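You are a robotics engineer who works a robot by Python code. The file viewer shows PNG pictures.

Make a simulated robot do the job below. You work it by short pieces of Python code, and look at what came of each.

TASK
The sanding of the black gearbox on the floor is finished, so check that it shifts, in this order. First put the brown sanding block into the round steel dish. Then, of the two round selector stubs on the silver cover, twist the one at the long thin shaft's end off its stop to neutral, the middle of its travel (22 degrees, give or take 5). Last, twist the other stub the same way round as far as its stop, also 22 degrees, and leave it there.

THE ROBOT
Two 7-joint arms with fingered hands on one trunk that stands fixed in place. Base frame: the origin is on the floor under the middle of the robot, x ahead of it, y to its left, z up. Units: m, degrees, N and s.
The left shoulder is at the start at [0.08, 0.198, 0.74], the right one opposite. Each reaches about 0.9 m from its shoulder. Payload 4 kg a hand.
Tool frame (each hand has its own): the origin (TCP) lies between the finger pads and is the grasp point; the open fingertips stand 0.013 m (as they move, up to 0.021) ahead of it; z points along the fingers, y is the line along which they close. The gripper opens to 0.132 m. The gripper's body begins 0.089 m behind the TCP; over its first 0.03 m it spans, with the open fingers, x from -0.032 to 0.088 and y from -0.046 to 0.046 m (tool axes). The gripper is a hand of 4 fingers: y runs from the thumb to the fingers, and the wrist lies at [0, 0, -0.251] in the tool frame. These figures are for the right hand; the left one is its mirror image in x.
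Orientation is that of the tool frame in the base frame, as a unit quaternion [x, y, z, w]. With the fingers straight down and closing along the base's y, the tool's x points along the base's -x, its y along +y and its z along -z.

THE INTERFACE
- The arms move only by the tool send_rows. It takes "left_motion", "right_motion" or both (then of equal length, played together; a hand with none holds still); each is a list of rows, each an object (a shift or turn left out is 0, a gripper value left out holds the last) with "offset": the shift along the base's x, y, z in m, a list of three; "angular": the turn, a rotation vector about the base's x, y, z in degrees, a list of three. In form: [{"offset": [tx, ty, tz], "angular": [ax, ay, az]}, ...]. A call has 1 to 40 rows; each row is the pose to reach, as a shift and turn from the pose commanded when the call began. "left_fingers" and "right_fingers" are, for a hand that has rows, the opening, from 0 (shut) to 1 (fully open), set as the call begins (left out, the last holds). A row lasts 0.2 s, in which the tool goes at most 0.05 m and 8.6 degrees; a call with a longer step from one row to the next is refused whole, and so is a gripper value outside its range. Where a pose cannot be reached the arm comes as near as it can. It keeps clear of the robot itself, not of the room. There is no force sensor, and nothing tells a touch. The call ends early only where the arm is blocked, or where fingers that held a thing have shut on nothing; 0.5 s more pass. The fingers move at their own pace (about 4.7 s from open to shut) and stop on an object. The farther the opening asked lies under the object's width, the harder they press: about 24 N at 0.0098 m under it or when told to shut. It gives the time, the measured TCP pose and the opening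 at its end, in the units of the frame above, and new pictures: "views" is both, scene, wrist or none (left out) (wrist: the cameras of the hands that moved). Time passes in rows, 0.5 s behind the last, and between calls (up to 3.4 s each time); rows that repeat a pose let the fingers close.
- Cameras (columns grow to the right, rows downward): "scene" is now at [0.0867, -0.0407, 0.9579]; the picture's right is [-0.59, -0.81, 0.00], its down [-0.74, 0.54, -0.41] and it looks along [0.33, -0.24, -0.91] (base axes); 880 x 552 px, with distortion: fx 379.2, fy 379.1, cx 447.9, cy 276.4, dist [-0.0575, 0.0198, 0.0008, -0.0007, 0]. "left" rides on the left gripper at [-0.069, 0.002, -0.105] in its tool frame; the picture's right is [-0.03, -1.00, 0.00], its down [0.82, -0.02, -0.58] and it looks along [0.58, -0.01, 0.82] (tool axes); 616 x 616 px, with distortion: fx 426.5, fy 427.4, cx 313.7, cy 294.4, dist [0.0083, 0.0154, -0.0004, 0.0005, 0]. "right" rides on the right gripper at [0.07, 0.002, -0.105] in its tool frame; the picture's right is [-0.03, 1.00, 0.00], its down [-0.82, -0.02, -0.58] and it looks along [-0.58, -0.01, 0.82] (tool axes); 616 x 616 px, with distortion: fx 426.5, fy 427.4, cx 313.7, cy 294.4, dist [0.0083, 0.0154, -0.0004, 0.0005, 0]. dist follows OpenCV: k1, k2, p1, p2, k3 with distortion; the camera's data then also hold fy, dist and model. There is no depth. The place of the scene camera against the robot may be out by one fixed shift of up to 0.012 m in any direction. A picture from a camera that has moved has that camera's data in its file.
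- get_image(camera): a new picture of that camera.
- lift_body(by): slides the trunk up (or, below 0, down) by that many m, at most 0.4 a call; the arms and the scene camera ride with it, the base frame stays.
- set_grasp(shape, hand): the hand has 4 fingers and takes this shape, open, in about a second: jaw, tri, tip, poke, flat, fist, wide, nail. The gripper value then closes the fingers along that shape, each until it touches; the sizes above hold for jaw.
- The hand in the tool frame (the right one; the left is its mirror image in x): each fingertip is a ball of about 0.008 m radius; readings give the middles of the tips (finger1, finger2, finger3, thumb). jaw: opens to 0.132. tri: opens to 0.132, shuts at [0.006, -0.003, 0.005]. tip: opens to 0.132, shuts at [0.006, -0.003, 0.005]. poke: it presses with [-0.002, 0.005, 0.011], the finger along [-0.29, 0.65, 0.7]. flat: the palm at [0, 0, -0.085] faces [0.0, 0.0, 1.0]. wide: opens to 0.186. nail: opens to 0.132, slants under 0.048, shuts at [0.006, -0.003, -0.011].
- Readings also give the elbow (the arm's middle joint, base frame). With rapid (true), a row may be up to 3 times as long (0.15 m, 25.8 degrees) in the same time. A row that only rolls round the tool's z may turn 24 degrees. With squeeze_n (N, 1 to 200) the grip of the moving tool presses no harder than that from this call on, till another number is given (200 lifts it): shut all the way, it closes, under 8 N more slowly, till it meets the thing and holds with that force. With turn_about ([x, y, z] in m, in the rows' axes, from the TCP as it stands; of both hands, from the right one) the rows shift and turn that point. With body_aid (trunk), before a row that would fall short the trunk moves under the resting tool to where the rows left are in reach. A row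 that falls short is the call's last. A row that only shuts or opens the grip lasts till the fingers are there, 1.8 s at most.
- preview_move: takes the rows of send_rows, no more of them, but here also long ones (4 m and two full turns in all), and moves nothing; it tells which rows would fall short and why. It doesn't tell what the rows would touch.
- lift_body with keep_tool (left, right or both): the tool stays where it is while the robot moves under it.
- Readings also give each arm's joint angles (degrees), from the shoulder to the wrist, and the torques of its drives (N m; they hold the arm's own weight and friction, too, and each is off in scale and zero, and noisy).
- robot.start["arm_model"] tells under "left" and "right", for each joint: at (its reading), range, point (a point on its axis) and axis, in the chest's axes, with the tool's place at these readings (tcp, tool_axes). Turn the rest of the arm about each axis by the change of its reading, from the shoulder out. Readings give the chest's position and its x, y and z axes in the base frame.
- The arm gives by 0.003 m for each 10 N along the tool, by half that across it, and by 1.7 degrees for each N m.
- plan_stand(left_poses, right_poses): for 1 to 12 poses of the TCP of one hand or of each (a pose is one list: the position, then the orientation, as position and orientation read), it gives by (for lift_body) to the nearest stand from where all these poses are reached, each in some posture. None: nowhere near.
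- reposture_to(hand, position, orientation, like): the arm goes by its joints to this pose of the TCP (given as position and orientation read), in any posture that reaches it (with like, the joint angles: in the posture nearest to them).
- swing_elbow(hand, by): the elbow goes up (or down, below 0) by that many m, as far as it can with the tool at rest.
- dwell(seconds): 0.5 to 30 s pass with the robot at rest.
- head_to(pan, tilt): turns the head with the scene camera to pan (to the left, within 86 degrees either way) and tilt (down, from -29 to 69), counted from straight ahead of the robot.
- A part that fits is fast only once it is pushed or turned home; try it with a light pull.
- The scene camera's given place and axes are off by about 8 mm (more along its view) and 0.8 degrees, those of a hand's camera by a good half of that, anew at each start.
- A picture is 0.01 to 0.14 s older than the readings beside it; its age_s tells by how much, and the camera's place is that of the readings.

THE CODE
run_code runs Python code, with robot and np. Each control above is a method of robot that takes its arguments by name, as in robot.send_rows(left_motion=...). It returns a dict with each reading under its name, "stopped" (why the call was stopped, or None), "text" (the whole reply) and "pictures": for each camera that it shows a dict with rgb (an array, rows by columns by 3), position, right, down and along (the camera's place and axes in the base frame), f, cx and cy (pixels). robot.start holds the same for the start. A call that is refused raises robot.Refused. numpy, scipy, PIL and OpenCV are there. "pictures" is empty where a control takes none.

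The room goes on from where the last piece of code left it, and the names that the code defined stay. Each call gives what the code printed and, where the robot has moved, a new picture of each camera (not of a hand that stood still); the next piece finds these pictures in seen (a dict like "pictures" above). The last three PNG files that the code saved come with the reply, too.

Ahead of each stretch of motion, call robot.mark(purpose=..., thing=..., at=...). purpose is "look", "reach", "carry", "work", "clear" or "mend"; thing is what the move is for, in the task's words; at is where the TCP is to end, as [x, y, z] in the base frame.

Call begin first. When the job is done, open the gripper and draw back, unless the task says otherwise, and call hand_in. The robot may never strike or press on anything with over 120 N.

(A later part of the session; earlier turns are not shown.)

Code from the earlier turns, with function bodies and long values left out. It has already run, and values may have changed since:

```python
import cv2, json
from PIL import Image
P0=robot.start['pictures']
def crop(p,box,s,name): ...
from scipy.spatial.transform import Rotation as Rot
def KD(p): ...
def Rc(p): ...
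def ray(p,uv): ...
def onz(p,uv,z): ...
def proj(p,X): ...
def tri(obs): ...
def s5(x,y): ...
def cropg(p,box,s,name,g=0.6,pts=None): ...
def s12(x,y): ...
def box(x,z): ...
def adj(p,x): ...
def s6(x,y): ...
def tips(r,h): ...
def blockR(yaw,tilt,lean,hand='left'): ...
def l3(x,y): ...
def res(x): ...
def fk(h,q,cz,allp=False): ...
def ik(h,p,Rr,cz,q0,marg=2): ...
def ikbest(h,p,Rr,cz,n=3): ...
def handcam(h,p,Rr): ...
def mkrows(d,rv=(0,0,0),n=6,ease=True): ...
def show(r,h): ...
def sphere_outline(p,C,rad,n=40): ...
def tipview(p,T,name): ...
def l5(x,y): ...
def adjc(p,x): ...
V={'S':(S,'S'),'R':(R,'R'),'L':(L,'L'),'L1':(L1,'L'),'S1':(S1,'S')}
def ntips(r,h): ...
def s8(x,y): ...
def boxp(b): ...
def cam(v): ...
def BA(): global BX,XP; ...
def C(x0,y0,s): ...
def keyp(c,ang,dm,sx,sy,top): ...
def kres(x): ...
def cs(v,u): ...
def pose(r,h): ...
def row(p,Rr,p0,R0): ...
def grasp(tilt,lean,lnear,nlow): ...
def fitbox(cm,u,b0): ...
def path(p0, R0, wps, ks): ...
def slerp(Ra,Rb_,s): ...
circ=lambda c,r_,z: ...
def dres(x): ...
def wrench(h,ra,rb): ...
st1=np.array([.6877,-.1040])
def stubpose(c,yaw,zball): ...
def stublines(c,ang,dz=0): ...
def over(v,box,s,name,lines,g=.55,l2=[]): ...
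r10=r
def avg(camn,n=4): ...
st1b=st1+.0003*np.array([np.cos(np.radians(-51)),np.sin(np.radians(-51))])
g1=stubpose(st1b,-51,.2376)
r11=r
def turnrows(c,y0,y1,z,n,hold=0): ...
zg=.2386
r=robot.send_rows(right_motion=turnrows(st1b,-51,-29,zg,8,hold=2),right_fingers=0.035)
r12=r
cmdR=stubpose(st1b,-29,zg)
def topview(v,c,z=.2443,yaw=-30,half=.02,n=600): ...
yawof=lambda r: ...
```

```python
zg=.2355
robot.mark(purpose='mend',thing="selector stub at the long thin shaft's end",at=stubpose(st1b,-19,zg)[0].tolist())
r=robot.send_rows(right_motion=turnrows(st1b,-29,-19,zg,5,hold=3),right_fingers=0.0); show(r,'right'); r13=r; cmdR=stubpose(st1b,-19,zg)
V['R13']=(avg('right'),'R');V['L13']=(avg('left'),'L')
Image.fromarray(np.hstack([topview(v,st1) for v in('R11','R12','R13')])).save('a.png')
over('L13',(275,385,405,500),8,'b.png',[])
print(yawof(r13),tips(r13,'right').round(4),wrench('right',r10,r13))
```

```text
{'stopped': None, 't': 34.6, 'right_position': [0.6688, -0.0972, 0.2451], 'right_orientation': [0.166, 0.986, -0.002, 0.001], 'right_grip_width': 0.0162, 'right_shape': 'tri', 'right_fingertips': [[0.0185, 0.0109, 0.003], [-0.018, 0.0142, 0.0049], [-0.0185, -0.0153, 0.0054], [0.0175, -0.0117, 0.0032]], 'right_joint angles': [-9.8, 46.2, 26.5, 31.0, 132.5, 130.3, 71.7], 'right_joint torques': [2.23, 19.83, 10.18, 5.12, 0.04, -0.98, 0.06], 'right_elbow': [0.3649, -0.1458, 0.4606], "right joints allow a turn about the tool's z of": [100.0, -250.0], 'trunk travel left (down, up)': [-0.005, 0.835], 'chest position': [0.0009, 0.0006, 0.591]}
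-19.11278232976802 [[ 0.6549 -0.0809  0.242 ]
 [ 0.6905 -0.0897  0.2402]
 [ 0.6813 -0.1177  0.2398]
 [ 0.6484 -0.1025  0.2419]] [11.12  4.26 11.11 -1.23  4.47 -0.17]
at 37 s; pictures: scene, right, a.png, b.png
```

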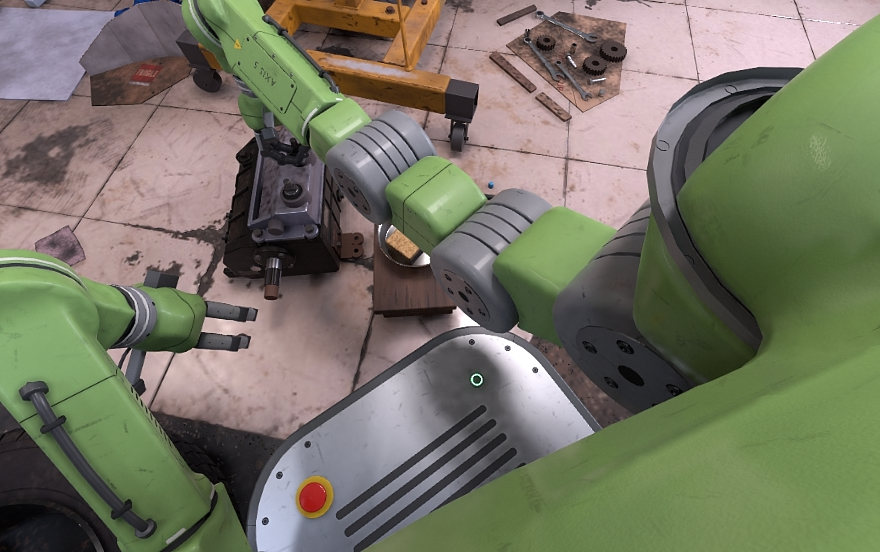

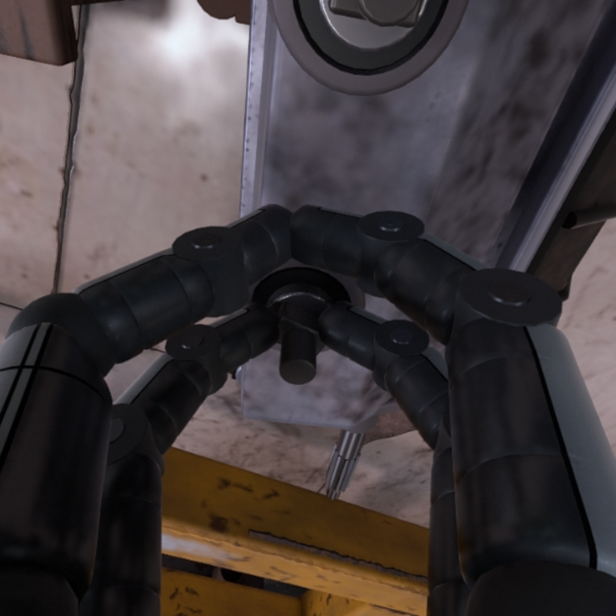

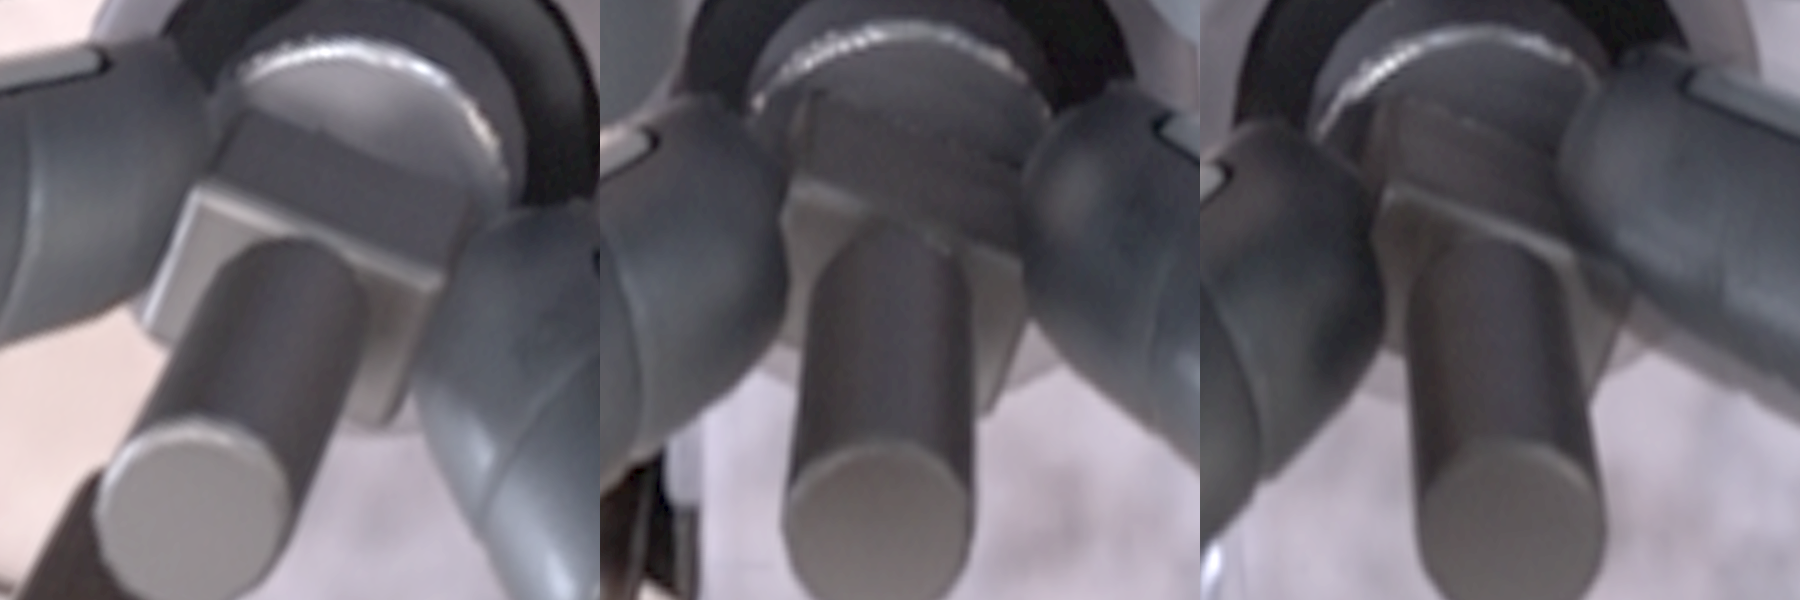

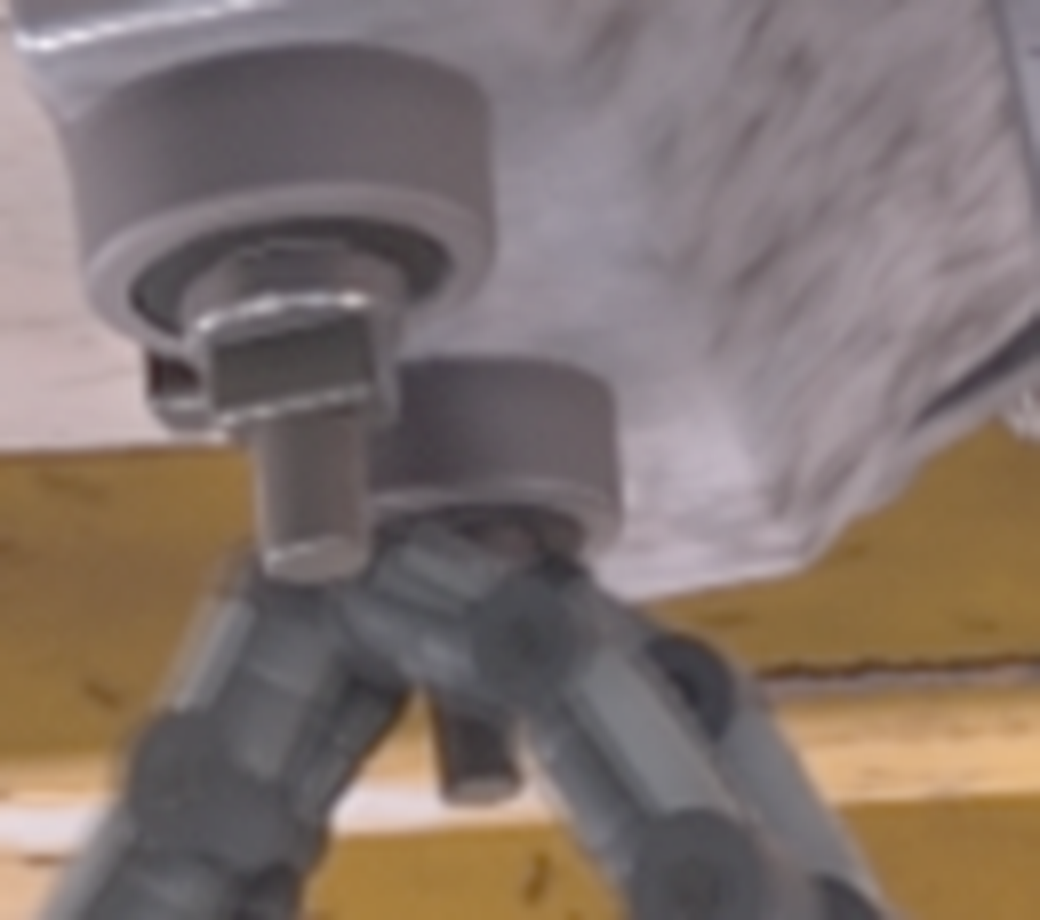

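```python
r=robot.get_image(camera='right'); show(r,'right'); r13b=r
over('R13',(215,240,395,400),7,'a.png',stublines(st1,-51)[3:],g=.4,l2=[sphere_outline(cam('R13'),c,.008) for c in tips(r,'right')] if 'right_position' in r else [])
```

```text
{'stopped': None}
at 39 s; pictures: a.png
```

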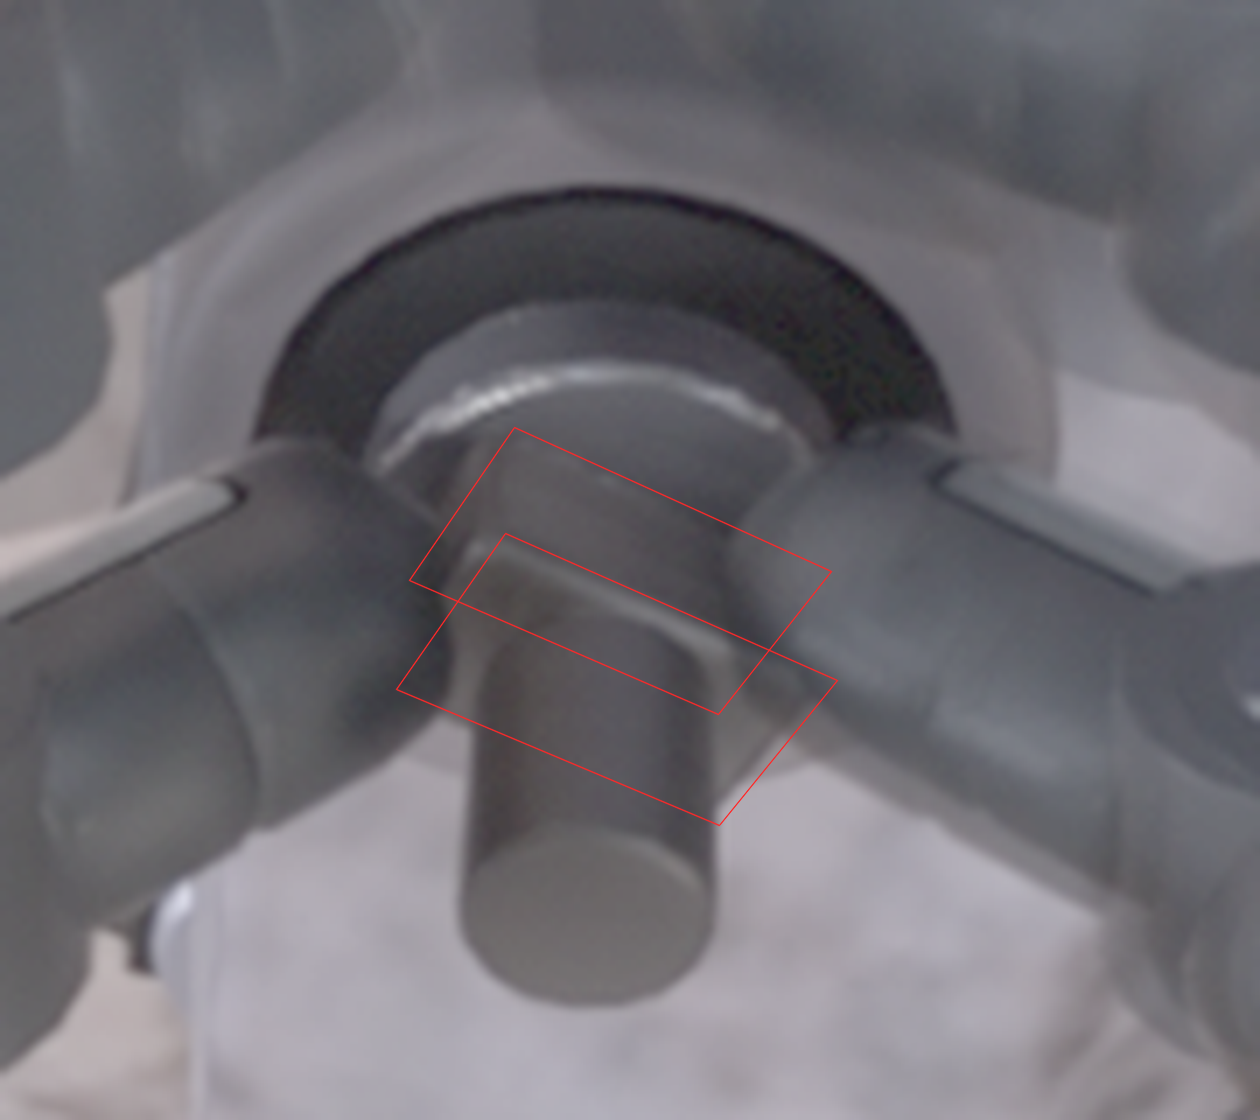

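```python
zg=.2375
robot.mark(purpose='mend',thing="selector stub at the long thin shaft's end",at=stubpose(st1b,-9,zg)[0].tolist())
r=robot.send_rows(right_motion=turnrows(st1b,-19,-9,zg,5)); show(r,'right'); r14=r; cmdR=stubpose(st1b,-9,zg)
V['R14']=(avg('right'),'R')
Image.fromarray(np.hstack([topview(v,st1) for v in('R11','R13','R14')])).save('a.png')
over('R14',(215,240,395,400),7,'b.png',stublines(st1,-51)[3:],g=.4,l2=[sphere_outline(cam('R14'),c,.008) for c in tips(r,'right')])
print(yawof(r14),tips(r14,'right').round(4),cmdR[0])
```

```text
{'stopped': None, 't': 40.5, 'right_position': [0.6667, -0.101, 0.2464], 'right_orientation': [0.082, 0.997, 0.004, 0.001], 'right_grip_width': 0.0136, 'right_shape': 'tri', 'right_fingertips': [[0.0174, 0.0039, -0.0005], [-0.018, 0.0128, 0.0039], [-0.0179, -0.0175, 0.0063], [0.018, -0.0059, 0.0007]], 'right_joint angles': [-9.2, 44.7, 28.8, 30.4, 133.2, 130.3, 61.5], 'right_joint torques': [2.29, 23.29, 11.99, 6.33, -0.3, -1.4, 0.05], 'right_elbow': [0.3665, -0.1486, 0.4583], "right joints allow a turn about the tool's z of": [110.0, -240.0], 'trunk travel left (down, up)': [-0.005, 0.835], 'chest position': [0.0013, 0.0005, 0.591]}
-9.403928181327219 [[ 0.6502 -0.0943  0.2469]
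 [ 0.6866 -0.0913  0.2426]
 [ 0.6815 -0.1211  0.24  ]
 [ 0.648  -0.1039  0.2456]] [ 0.67011041 -0.10141732  0.2425    ]
at 42 s; pictures: scene, right, a.png, b.png
```

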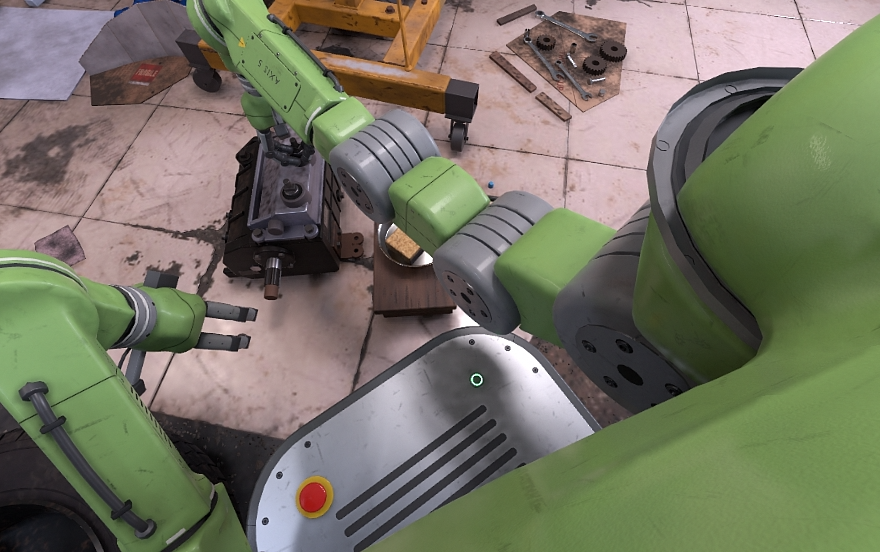

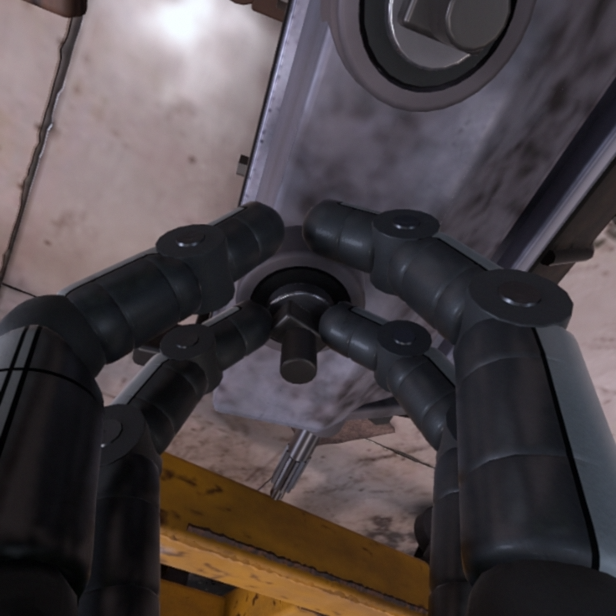

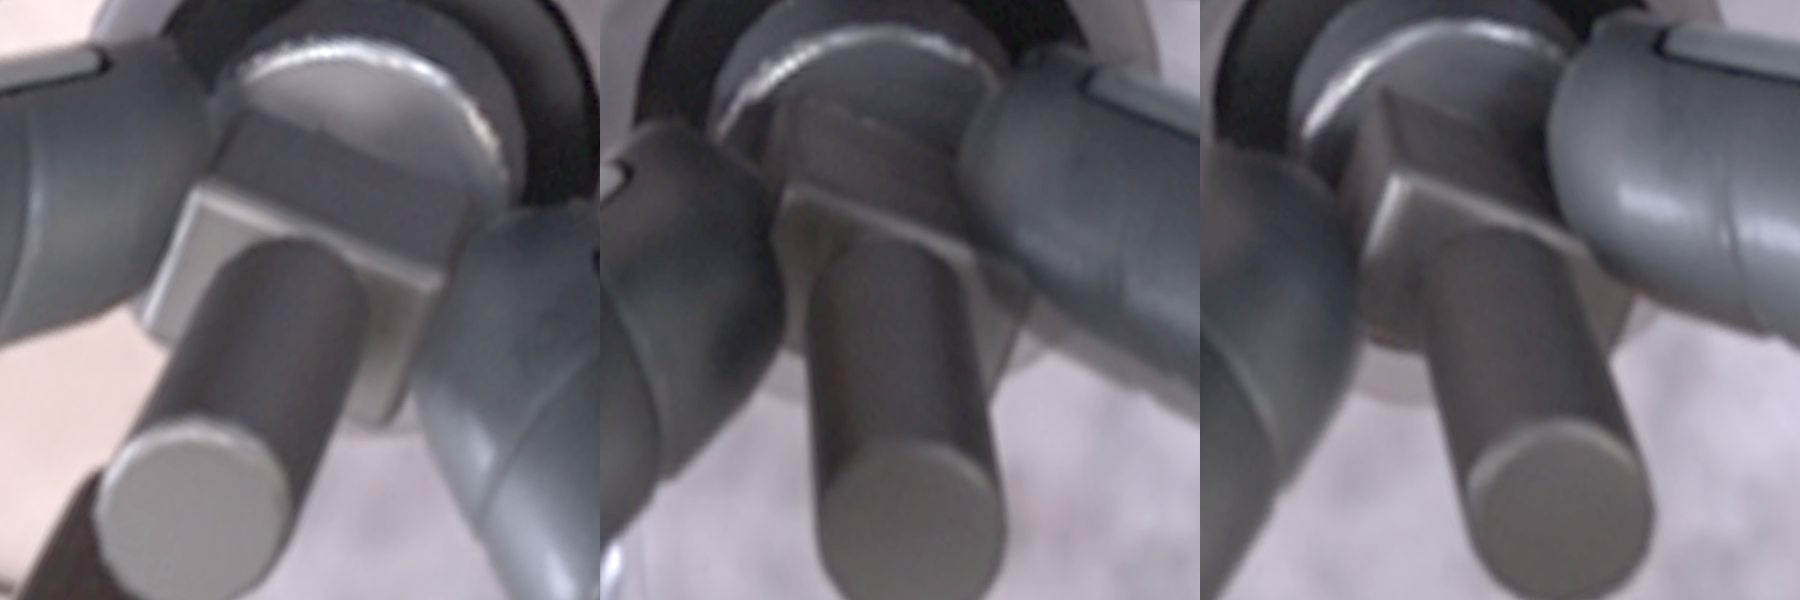

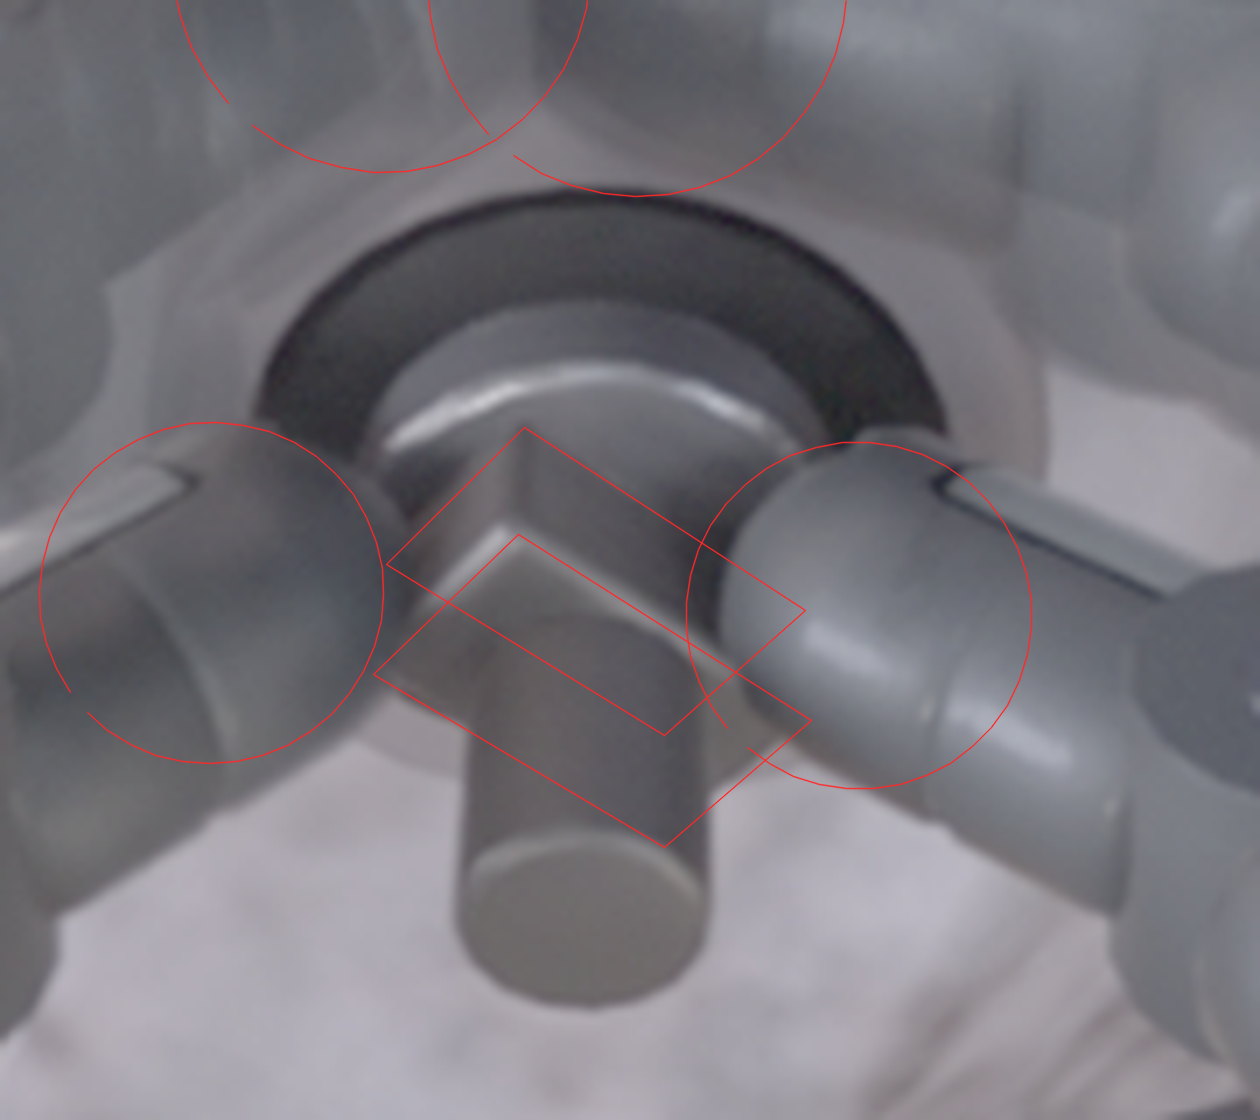

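```python
zg=.2425; st1b=st1+np.array([-.0002,-.0005])
p0,R0=cmdR
rows=[row(*stubpose(st1b,y,z),p0,R0) for y,z in[(-9,.241),(-8,.244),(-3,.246),(5,.246),(13,.246),(21,.246),(29,.245),(35.5,.2435),(39,zg)]]
robot.mark(purpose='mend',thing="selector stub at the long thin shaft's end",at=stubpose(st1b,39,zg)[0].tolist())
print(robot.preview_move(right_motion=rows+[row(*stubpose(st1b,95,zg),p0,R0)])['text'])
r=robot.send_rows(right_motion=rows,right_fingers=0.2); show(r,'right'); r15=r; cmdR=stubpose(st1b,39,zg)
V['R15']=(avg('right'),'R');V['L15']=(avg('left'),'L')
over('R15',(215,240,395,400),7,'a.png',stublines(st1,-51),g=.5,l2=[sphere_outline(cam('R15'),c,.008) for c in tips(r,'right')])
over('L15',(275,385,405,500),8,'b.png',[])
print(yawof(r),tips(r,'right').round(4),cmdR[0])
```

```text
every row is in reach
right fingertips at the last pose, as now bent (base frame): [[0.686, -0.141, 0.248], [0.675, -0.106, 0.244], [0.704, -0.103, 0.242], [0.696, -0.14, 0.247]]
{'stopped': None, 't': 44.7, 'right_position': [0.6731, -0.1157, 0.2489], 'right_orientation': [-0.334, 0.942, 0.0, 0.0], 'right_grip_width': 0.0275, 'right_shape': 'tri', 'right_fingertips': [[0.0179, 0.0206, 0.005], [-0.0181, 0.0217, 0.0051], [-0.0182, -0.022, 0.0058], [0.0178, -0.0211, 0.0048]], 'right_joint angles': [-7.8, 45.4, 33.5, 22.4, 135.5, 126.2, 14.3], 'right_joint torques': [0.85, 23.54, 12.6, 6.08, 0.05, 0.14, 0.21], 'right_elbow': [0.3705, -0.1568, 0.4782], "right joints allow a turn about the tool's z of": [160.0, -190.0], 'trunk travel left (down, up)': [-0.005, 0.835], 'chest position': [0.002, 0.0008, 0.5929]}
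39.0454253266122 [[ 0.6462 -0.111   0.2439]
 [ 0.6735 -0.0874  0.2438]
 [ 0.7011 -0.1213  0.2431]
 [ 0.6726 -0.1433  0.2441]] [ 0.67351137 -0.11582777  0.2475    ]
at 45 s; pictures: scene, right, a.png, b.png
```

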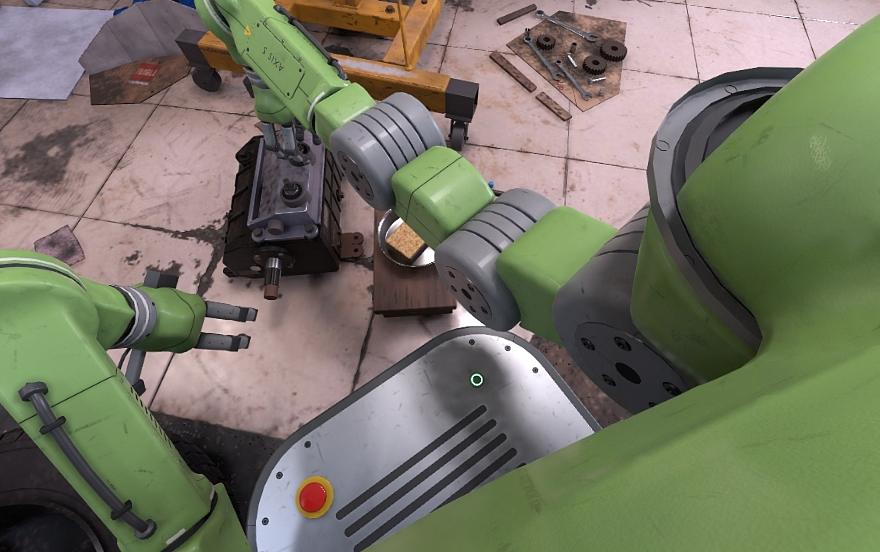

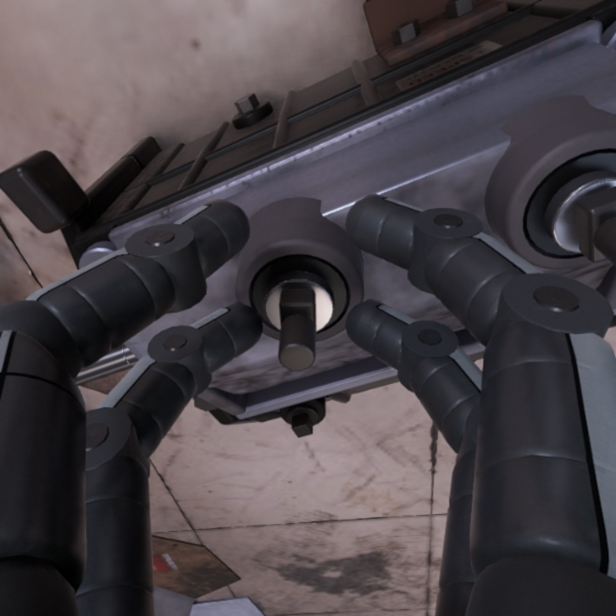

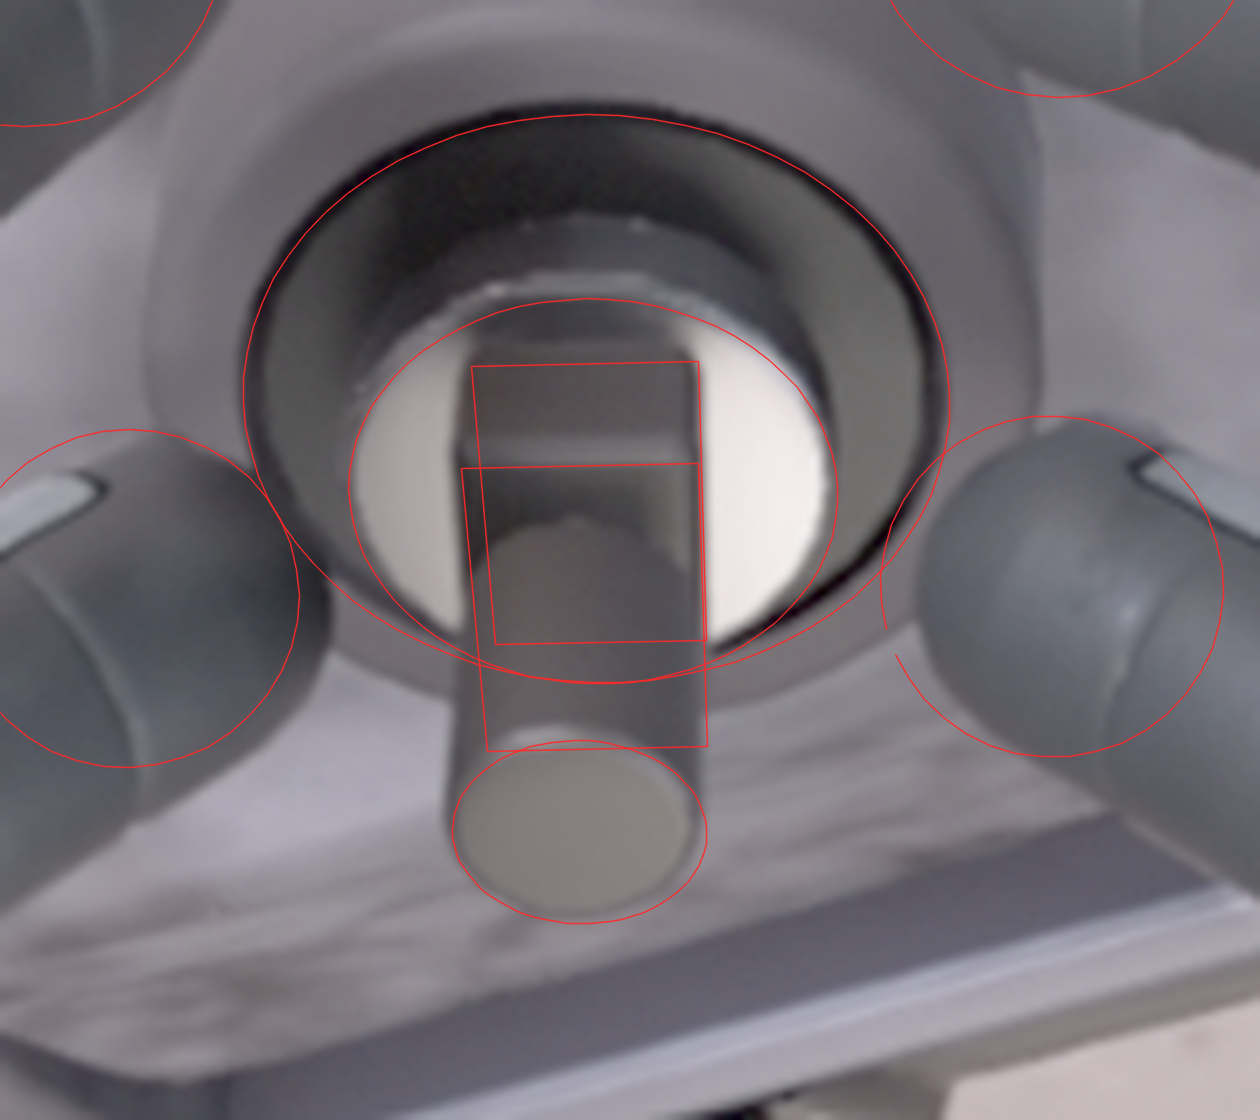

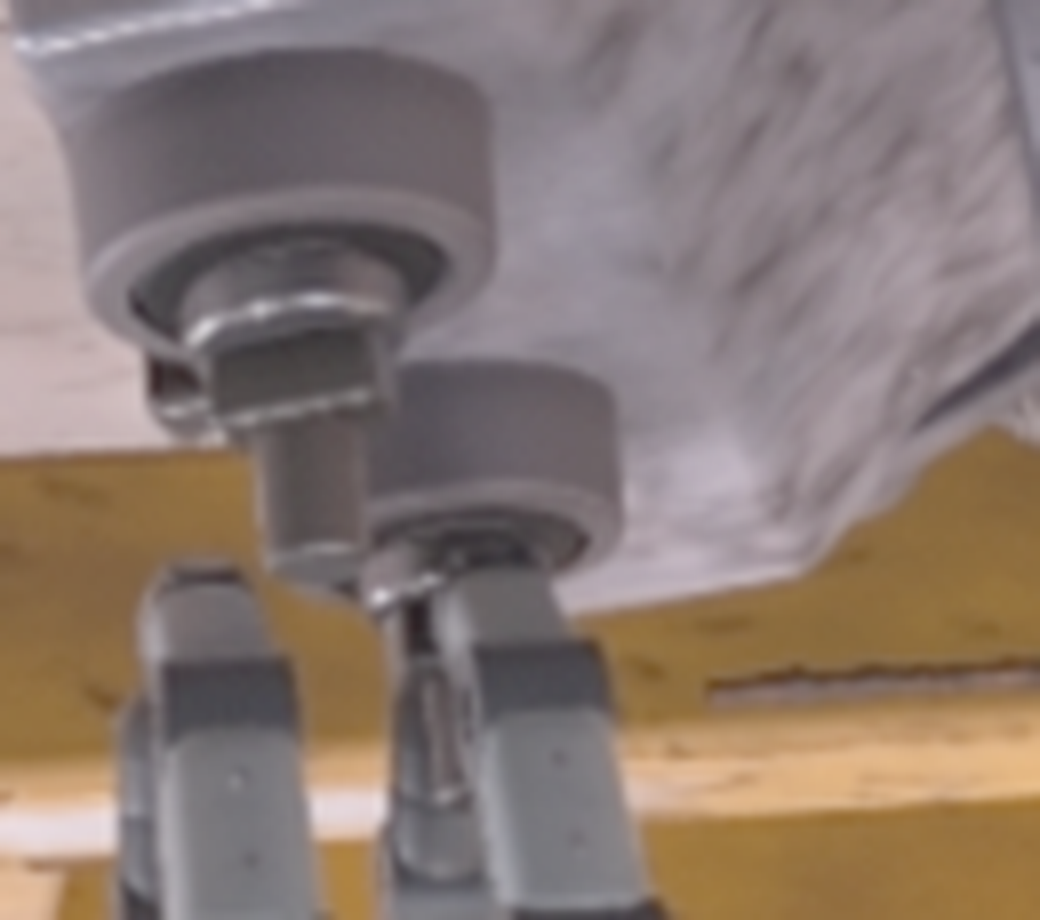

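```python
def tcp_from_cam(p,h='right'):
    p0,R0=pose(robot.start,h); D=Rc(p)@Rc(P0[h]).T
    return np.array(p['position'])+D@(p0-P0[h]['position'])
print([tcp_from_cam(V[v][0]).round(4) for v in('R10','R12','R14','R15')],tcp_from_cam(seen['right']).round(4))
st1b=st1b+[.0007,-.0018]; zg=.2412
g=stubpose(st1b,39,zg)
r=robot.send_rows(right_motion=mkrows(g[0]-cmdR[0],n=2),right_fingers=0.0); show(r,'right'); r16=r; cmdR=g
print(yawof(r),tips(r,'right').round(4),cmdR[0])
```

```text
[array([ 0.6761, -0.0905,  0.2441]), array([ 0.671 , -0.0942,  0.246 ]), array([ 0.668 , -0.0994,  0.245 ]), array([ 0.6724, -0.1142,  0.2488])] [ 0.6724 -0.1142  0.2488]
{'stopped': None, 't': 45.5, 'right_position': [0.6741, -0.1184, 0.2472], 'right_orientation': [-0.333, 0.943, 0.0, 0.001], 'right_grip_width': 0.0064, 'right_shape': 'tri', 'right_fingertips': [[0.0188, 0.0128, 0.0045], [-0.018, 0.0143, 0.0059], [-0.0178, -0.0129, 0.0053], [0.0183, -0.0111, 0.0063]], 'right_joint angles': [-7.6, 45.4, 33.7, 21.2, 136.5, 124.5, 15.2], 'right_joint torques': [0.43, 22.69, 12.2, 5.94, 0.15, 0.44, 0.13], 'right_elbow': [0.368, -0.1592, 0.4837], "right joints allow a turn about the tool's z of": [160.0, -190.0], 'trunk travel left (down, up)': [-0.005, 0.835], 'chest position': [0.0006, 0.0003, 0.5965]}
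38.8991735029111 [[ 0.6514 -0.1202  0.2427]
 [ 0.6791 -0.096   0.2413]
 [ 0.6961 -0.1173  0.2419]
 [ 0.6668 -0.1385  0.2409]] [ 0.67421137 -0.11762777  0.2462    ]
at 46 s; pictures: scene, right
```

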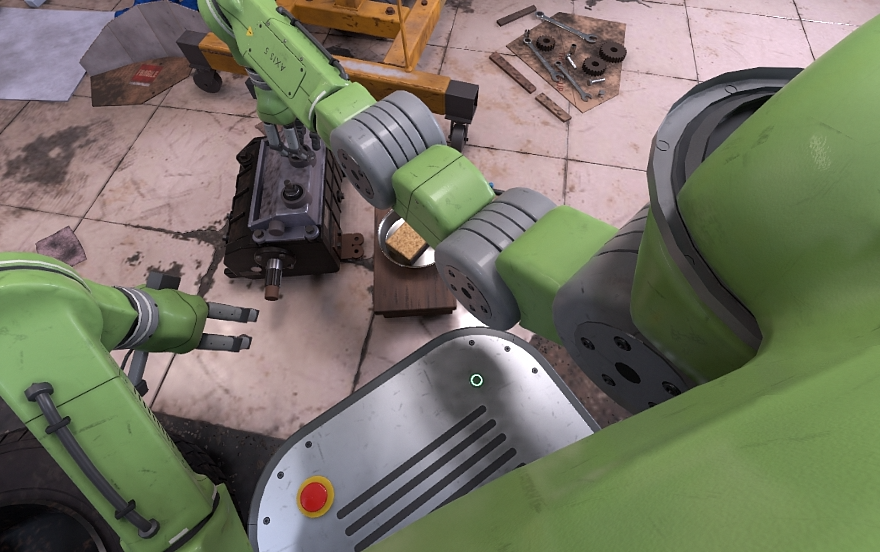

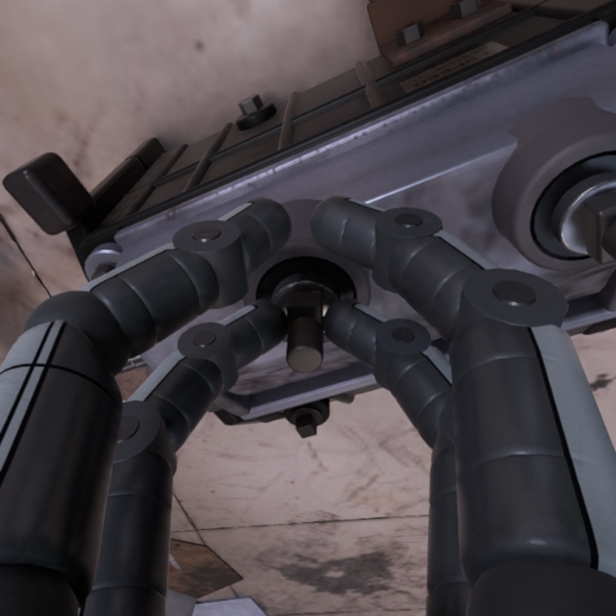

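```python
r=robot.dwell(seconds=1.0); print(r['right_grip_width'],r['right_fingertips'],r['right_position'])
robot.mark(purpose='work',thing="selector stub at the long thin shaft's end",at=stubpose(st1b,61,zg)[0].tolist())
r=robot.send_rows(right_motion=turnrows(st1b,39,61,zg,7)); show(r,'right'); r17=r; cmdR=stubpose(st1b,61,zg)
V['R17']=(avg('right',3),'R')
Image.fromarray(np.hstack([topview(v,st1,yaw=60) for v in('R15','R17')])).save('a.png')
over('R17',(215,240,395,400),7,'b.png',[],g=.45)
print(yawof(r),tips(r,'right').round(4),cmdR[0])
```

```text
0.0001 [[0.0181, 0.008, 0.0048], [-0.018, 0.0143, 0.0059], [-0.0178, -0.0129, 0.0053], [0.0182, -0.0052, 0.0058]] [0.674, -0.1184, 0.2475]
{'stopped': None, 't': 48.2, 'right_position': [0.6796, -0.1231, 0.2472], 'right_orientation': [-0.504, 0.864, -0.001, 0.003], 'right_grip_width': 0.0004, 'right_shape': 'tri', 'right_fingertips': [[0.0181, 0.008, 0.0048], [-0.018, 0.0143, 0.0059], [-0.0178, -0.0129, 0.0053], [0.0182, -0.0052, 0.0058]], 'right_joint angles': [-7.1, 47.3, 33.6, 17.6, 138.2, 121.5, -5.2], 'right_joint torques': [0.06, 22.88, 11.26, 5.21, 0.61, 0.41, 0.08], 'right_elbow': [0.3736, -0.1616, 0.489], "right joints allow a turn about the tool's z of": [180.0, -170.0], 'trunk travel left (down, up)': [-0.005, 0.835], 'chest position': [0.0006, 0.0003, 0.5965]}
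60.51344224344151 [[ 0.6638 -0.1349  0.2423]
 [ 0.676  -0.1004  0.2413]
 [ 0.6996 -0.1139  0.242 ]
 [ 0.6752 -0.1415  0.2413]] [ 0.67947343 -0.12204315  0.2462    ]
at 48 s; pictures: scene, right, a.png, b.png
```

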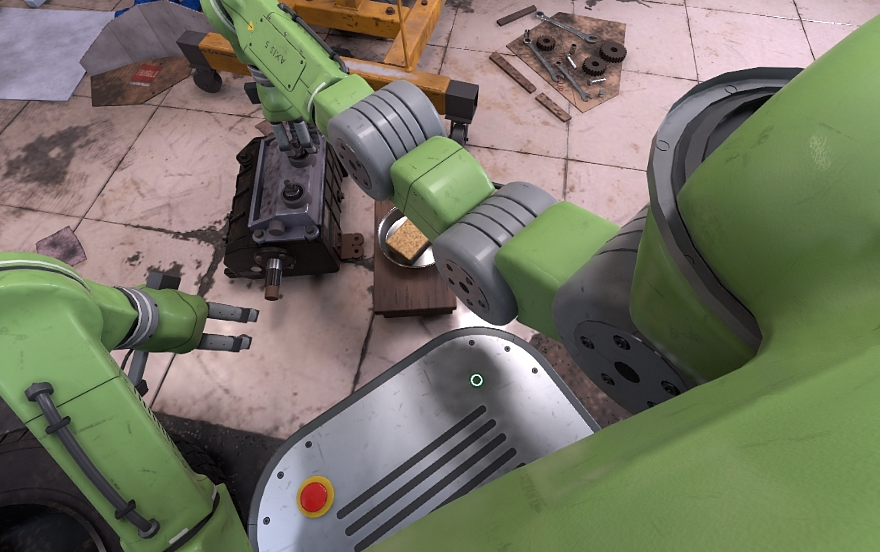

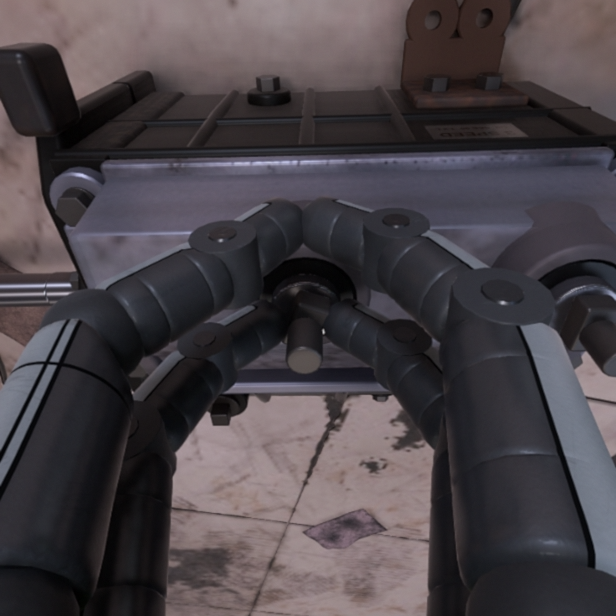

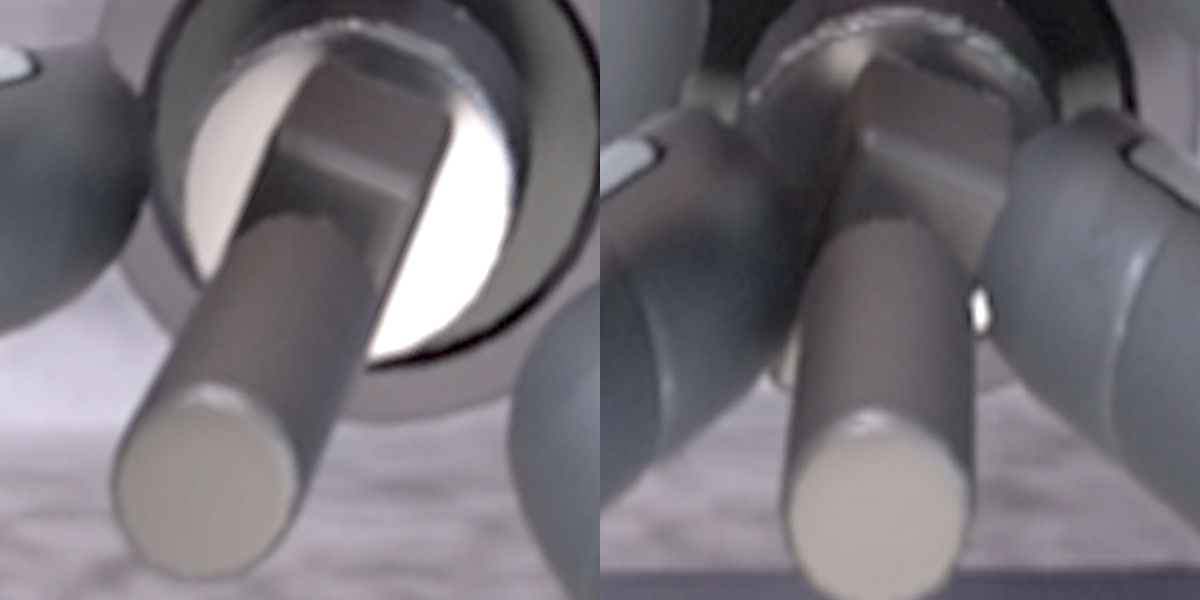

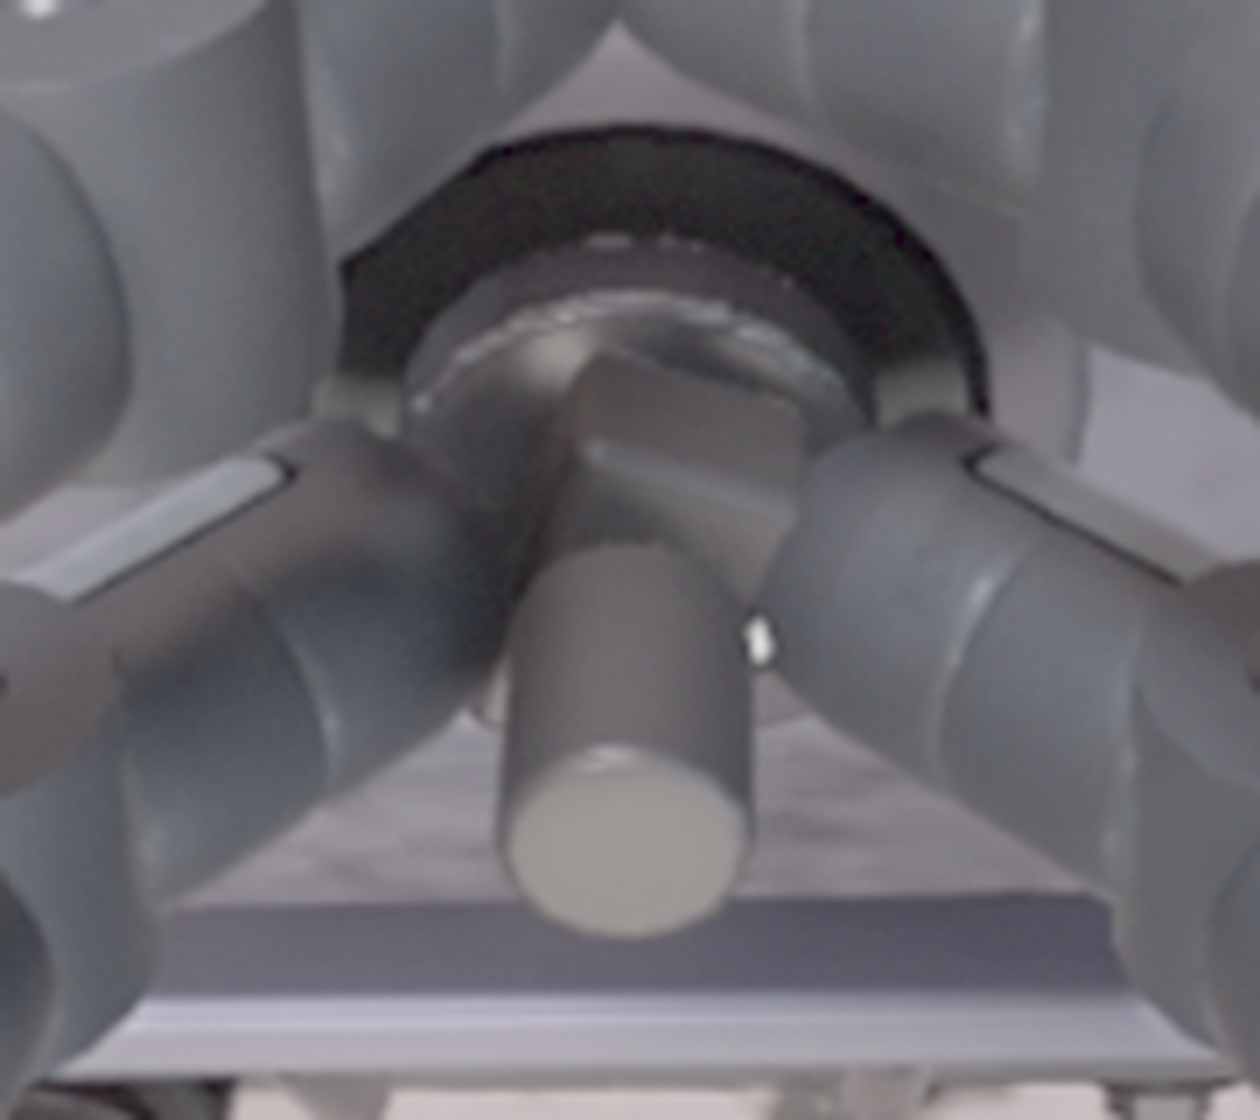

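```python
robot.mark(purpose='work',thing="selector stub at the long thin shaft's end",at=stubpose(st1b,73,zg)[0].tolist())
r=robot.send_rows(right_motion=turnrows(st1b,61,73,zg,5)); show(r,'right'); r18=r; cmdR=stubpose(st1b,73,zg)
V['R18']=(avg('right',3),'R')
Image.fromarray(np.hstack([topview(v,st1,yaw=60) for v in('R15','R17','R18')])).save('a.png')
over('R18',(215,240,395,400),7,'b.png',[],g=.45)
print(yawof(r),tips(r,'right').round(4),cmdR[0])
```

```text
{'stopped': None, 't': 49.6, 'right_position': [0.6828, -0.1237, 0.2487], 'right_orientation': [-0.591, 0.806, 0.0, 0.002], 'right_grip_width': 0.0005, 'right_shape': 'tri', 'right_fingertips': [[0.0181, 0.008, 0.0048], [-0.018, 0.0143, 0.0059], [-0.0178, -0.0129, 0.0053], [0.0182, -0.0052, 0.0058]], 'right_joint angles': [-6.9, 49.3, 32.0, 16.8, 138.7, 121.0, -17.1], 'right_joint torques': [0.53, 22.44, 11.17, 4.99, 0.29, 0.32, 0.01], 'right_elbow': [0.379, -0.1635, 0.494], "right joints allow a turn about the tool's z of": [200.0, -160.0], 'trunk travel left (down, up)': [-0.005, 0.835], 'chest position': [0.0006, -0.0002, 0.593]}
72.50173047077806 [[ 0.6697 -0.1385  0.2438]
 [ 0.6746 -0.1022  0.2428]
 [ 0.7005 -0.1106  0.2435]
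 [ 0.6823 -0.1426  0.2429]] [ 0.68293731 -0.12351349  0.2462    ]
at 50 s; pictures: scene, right, a.png, b.png
```

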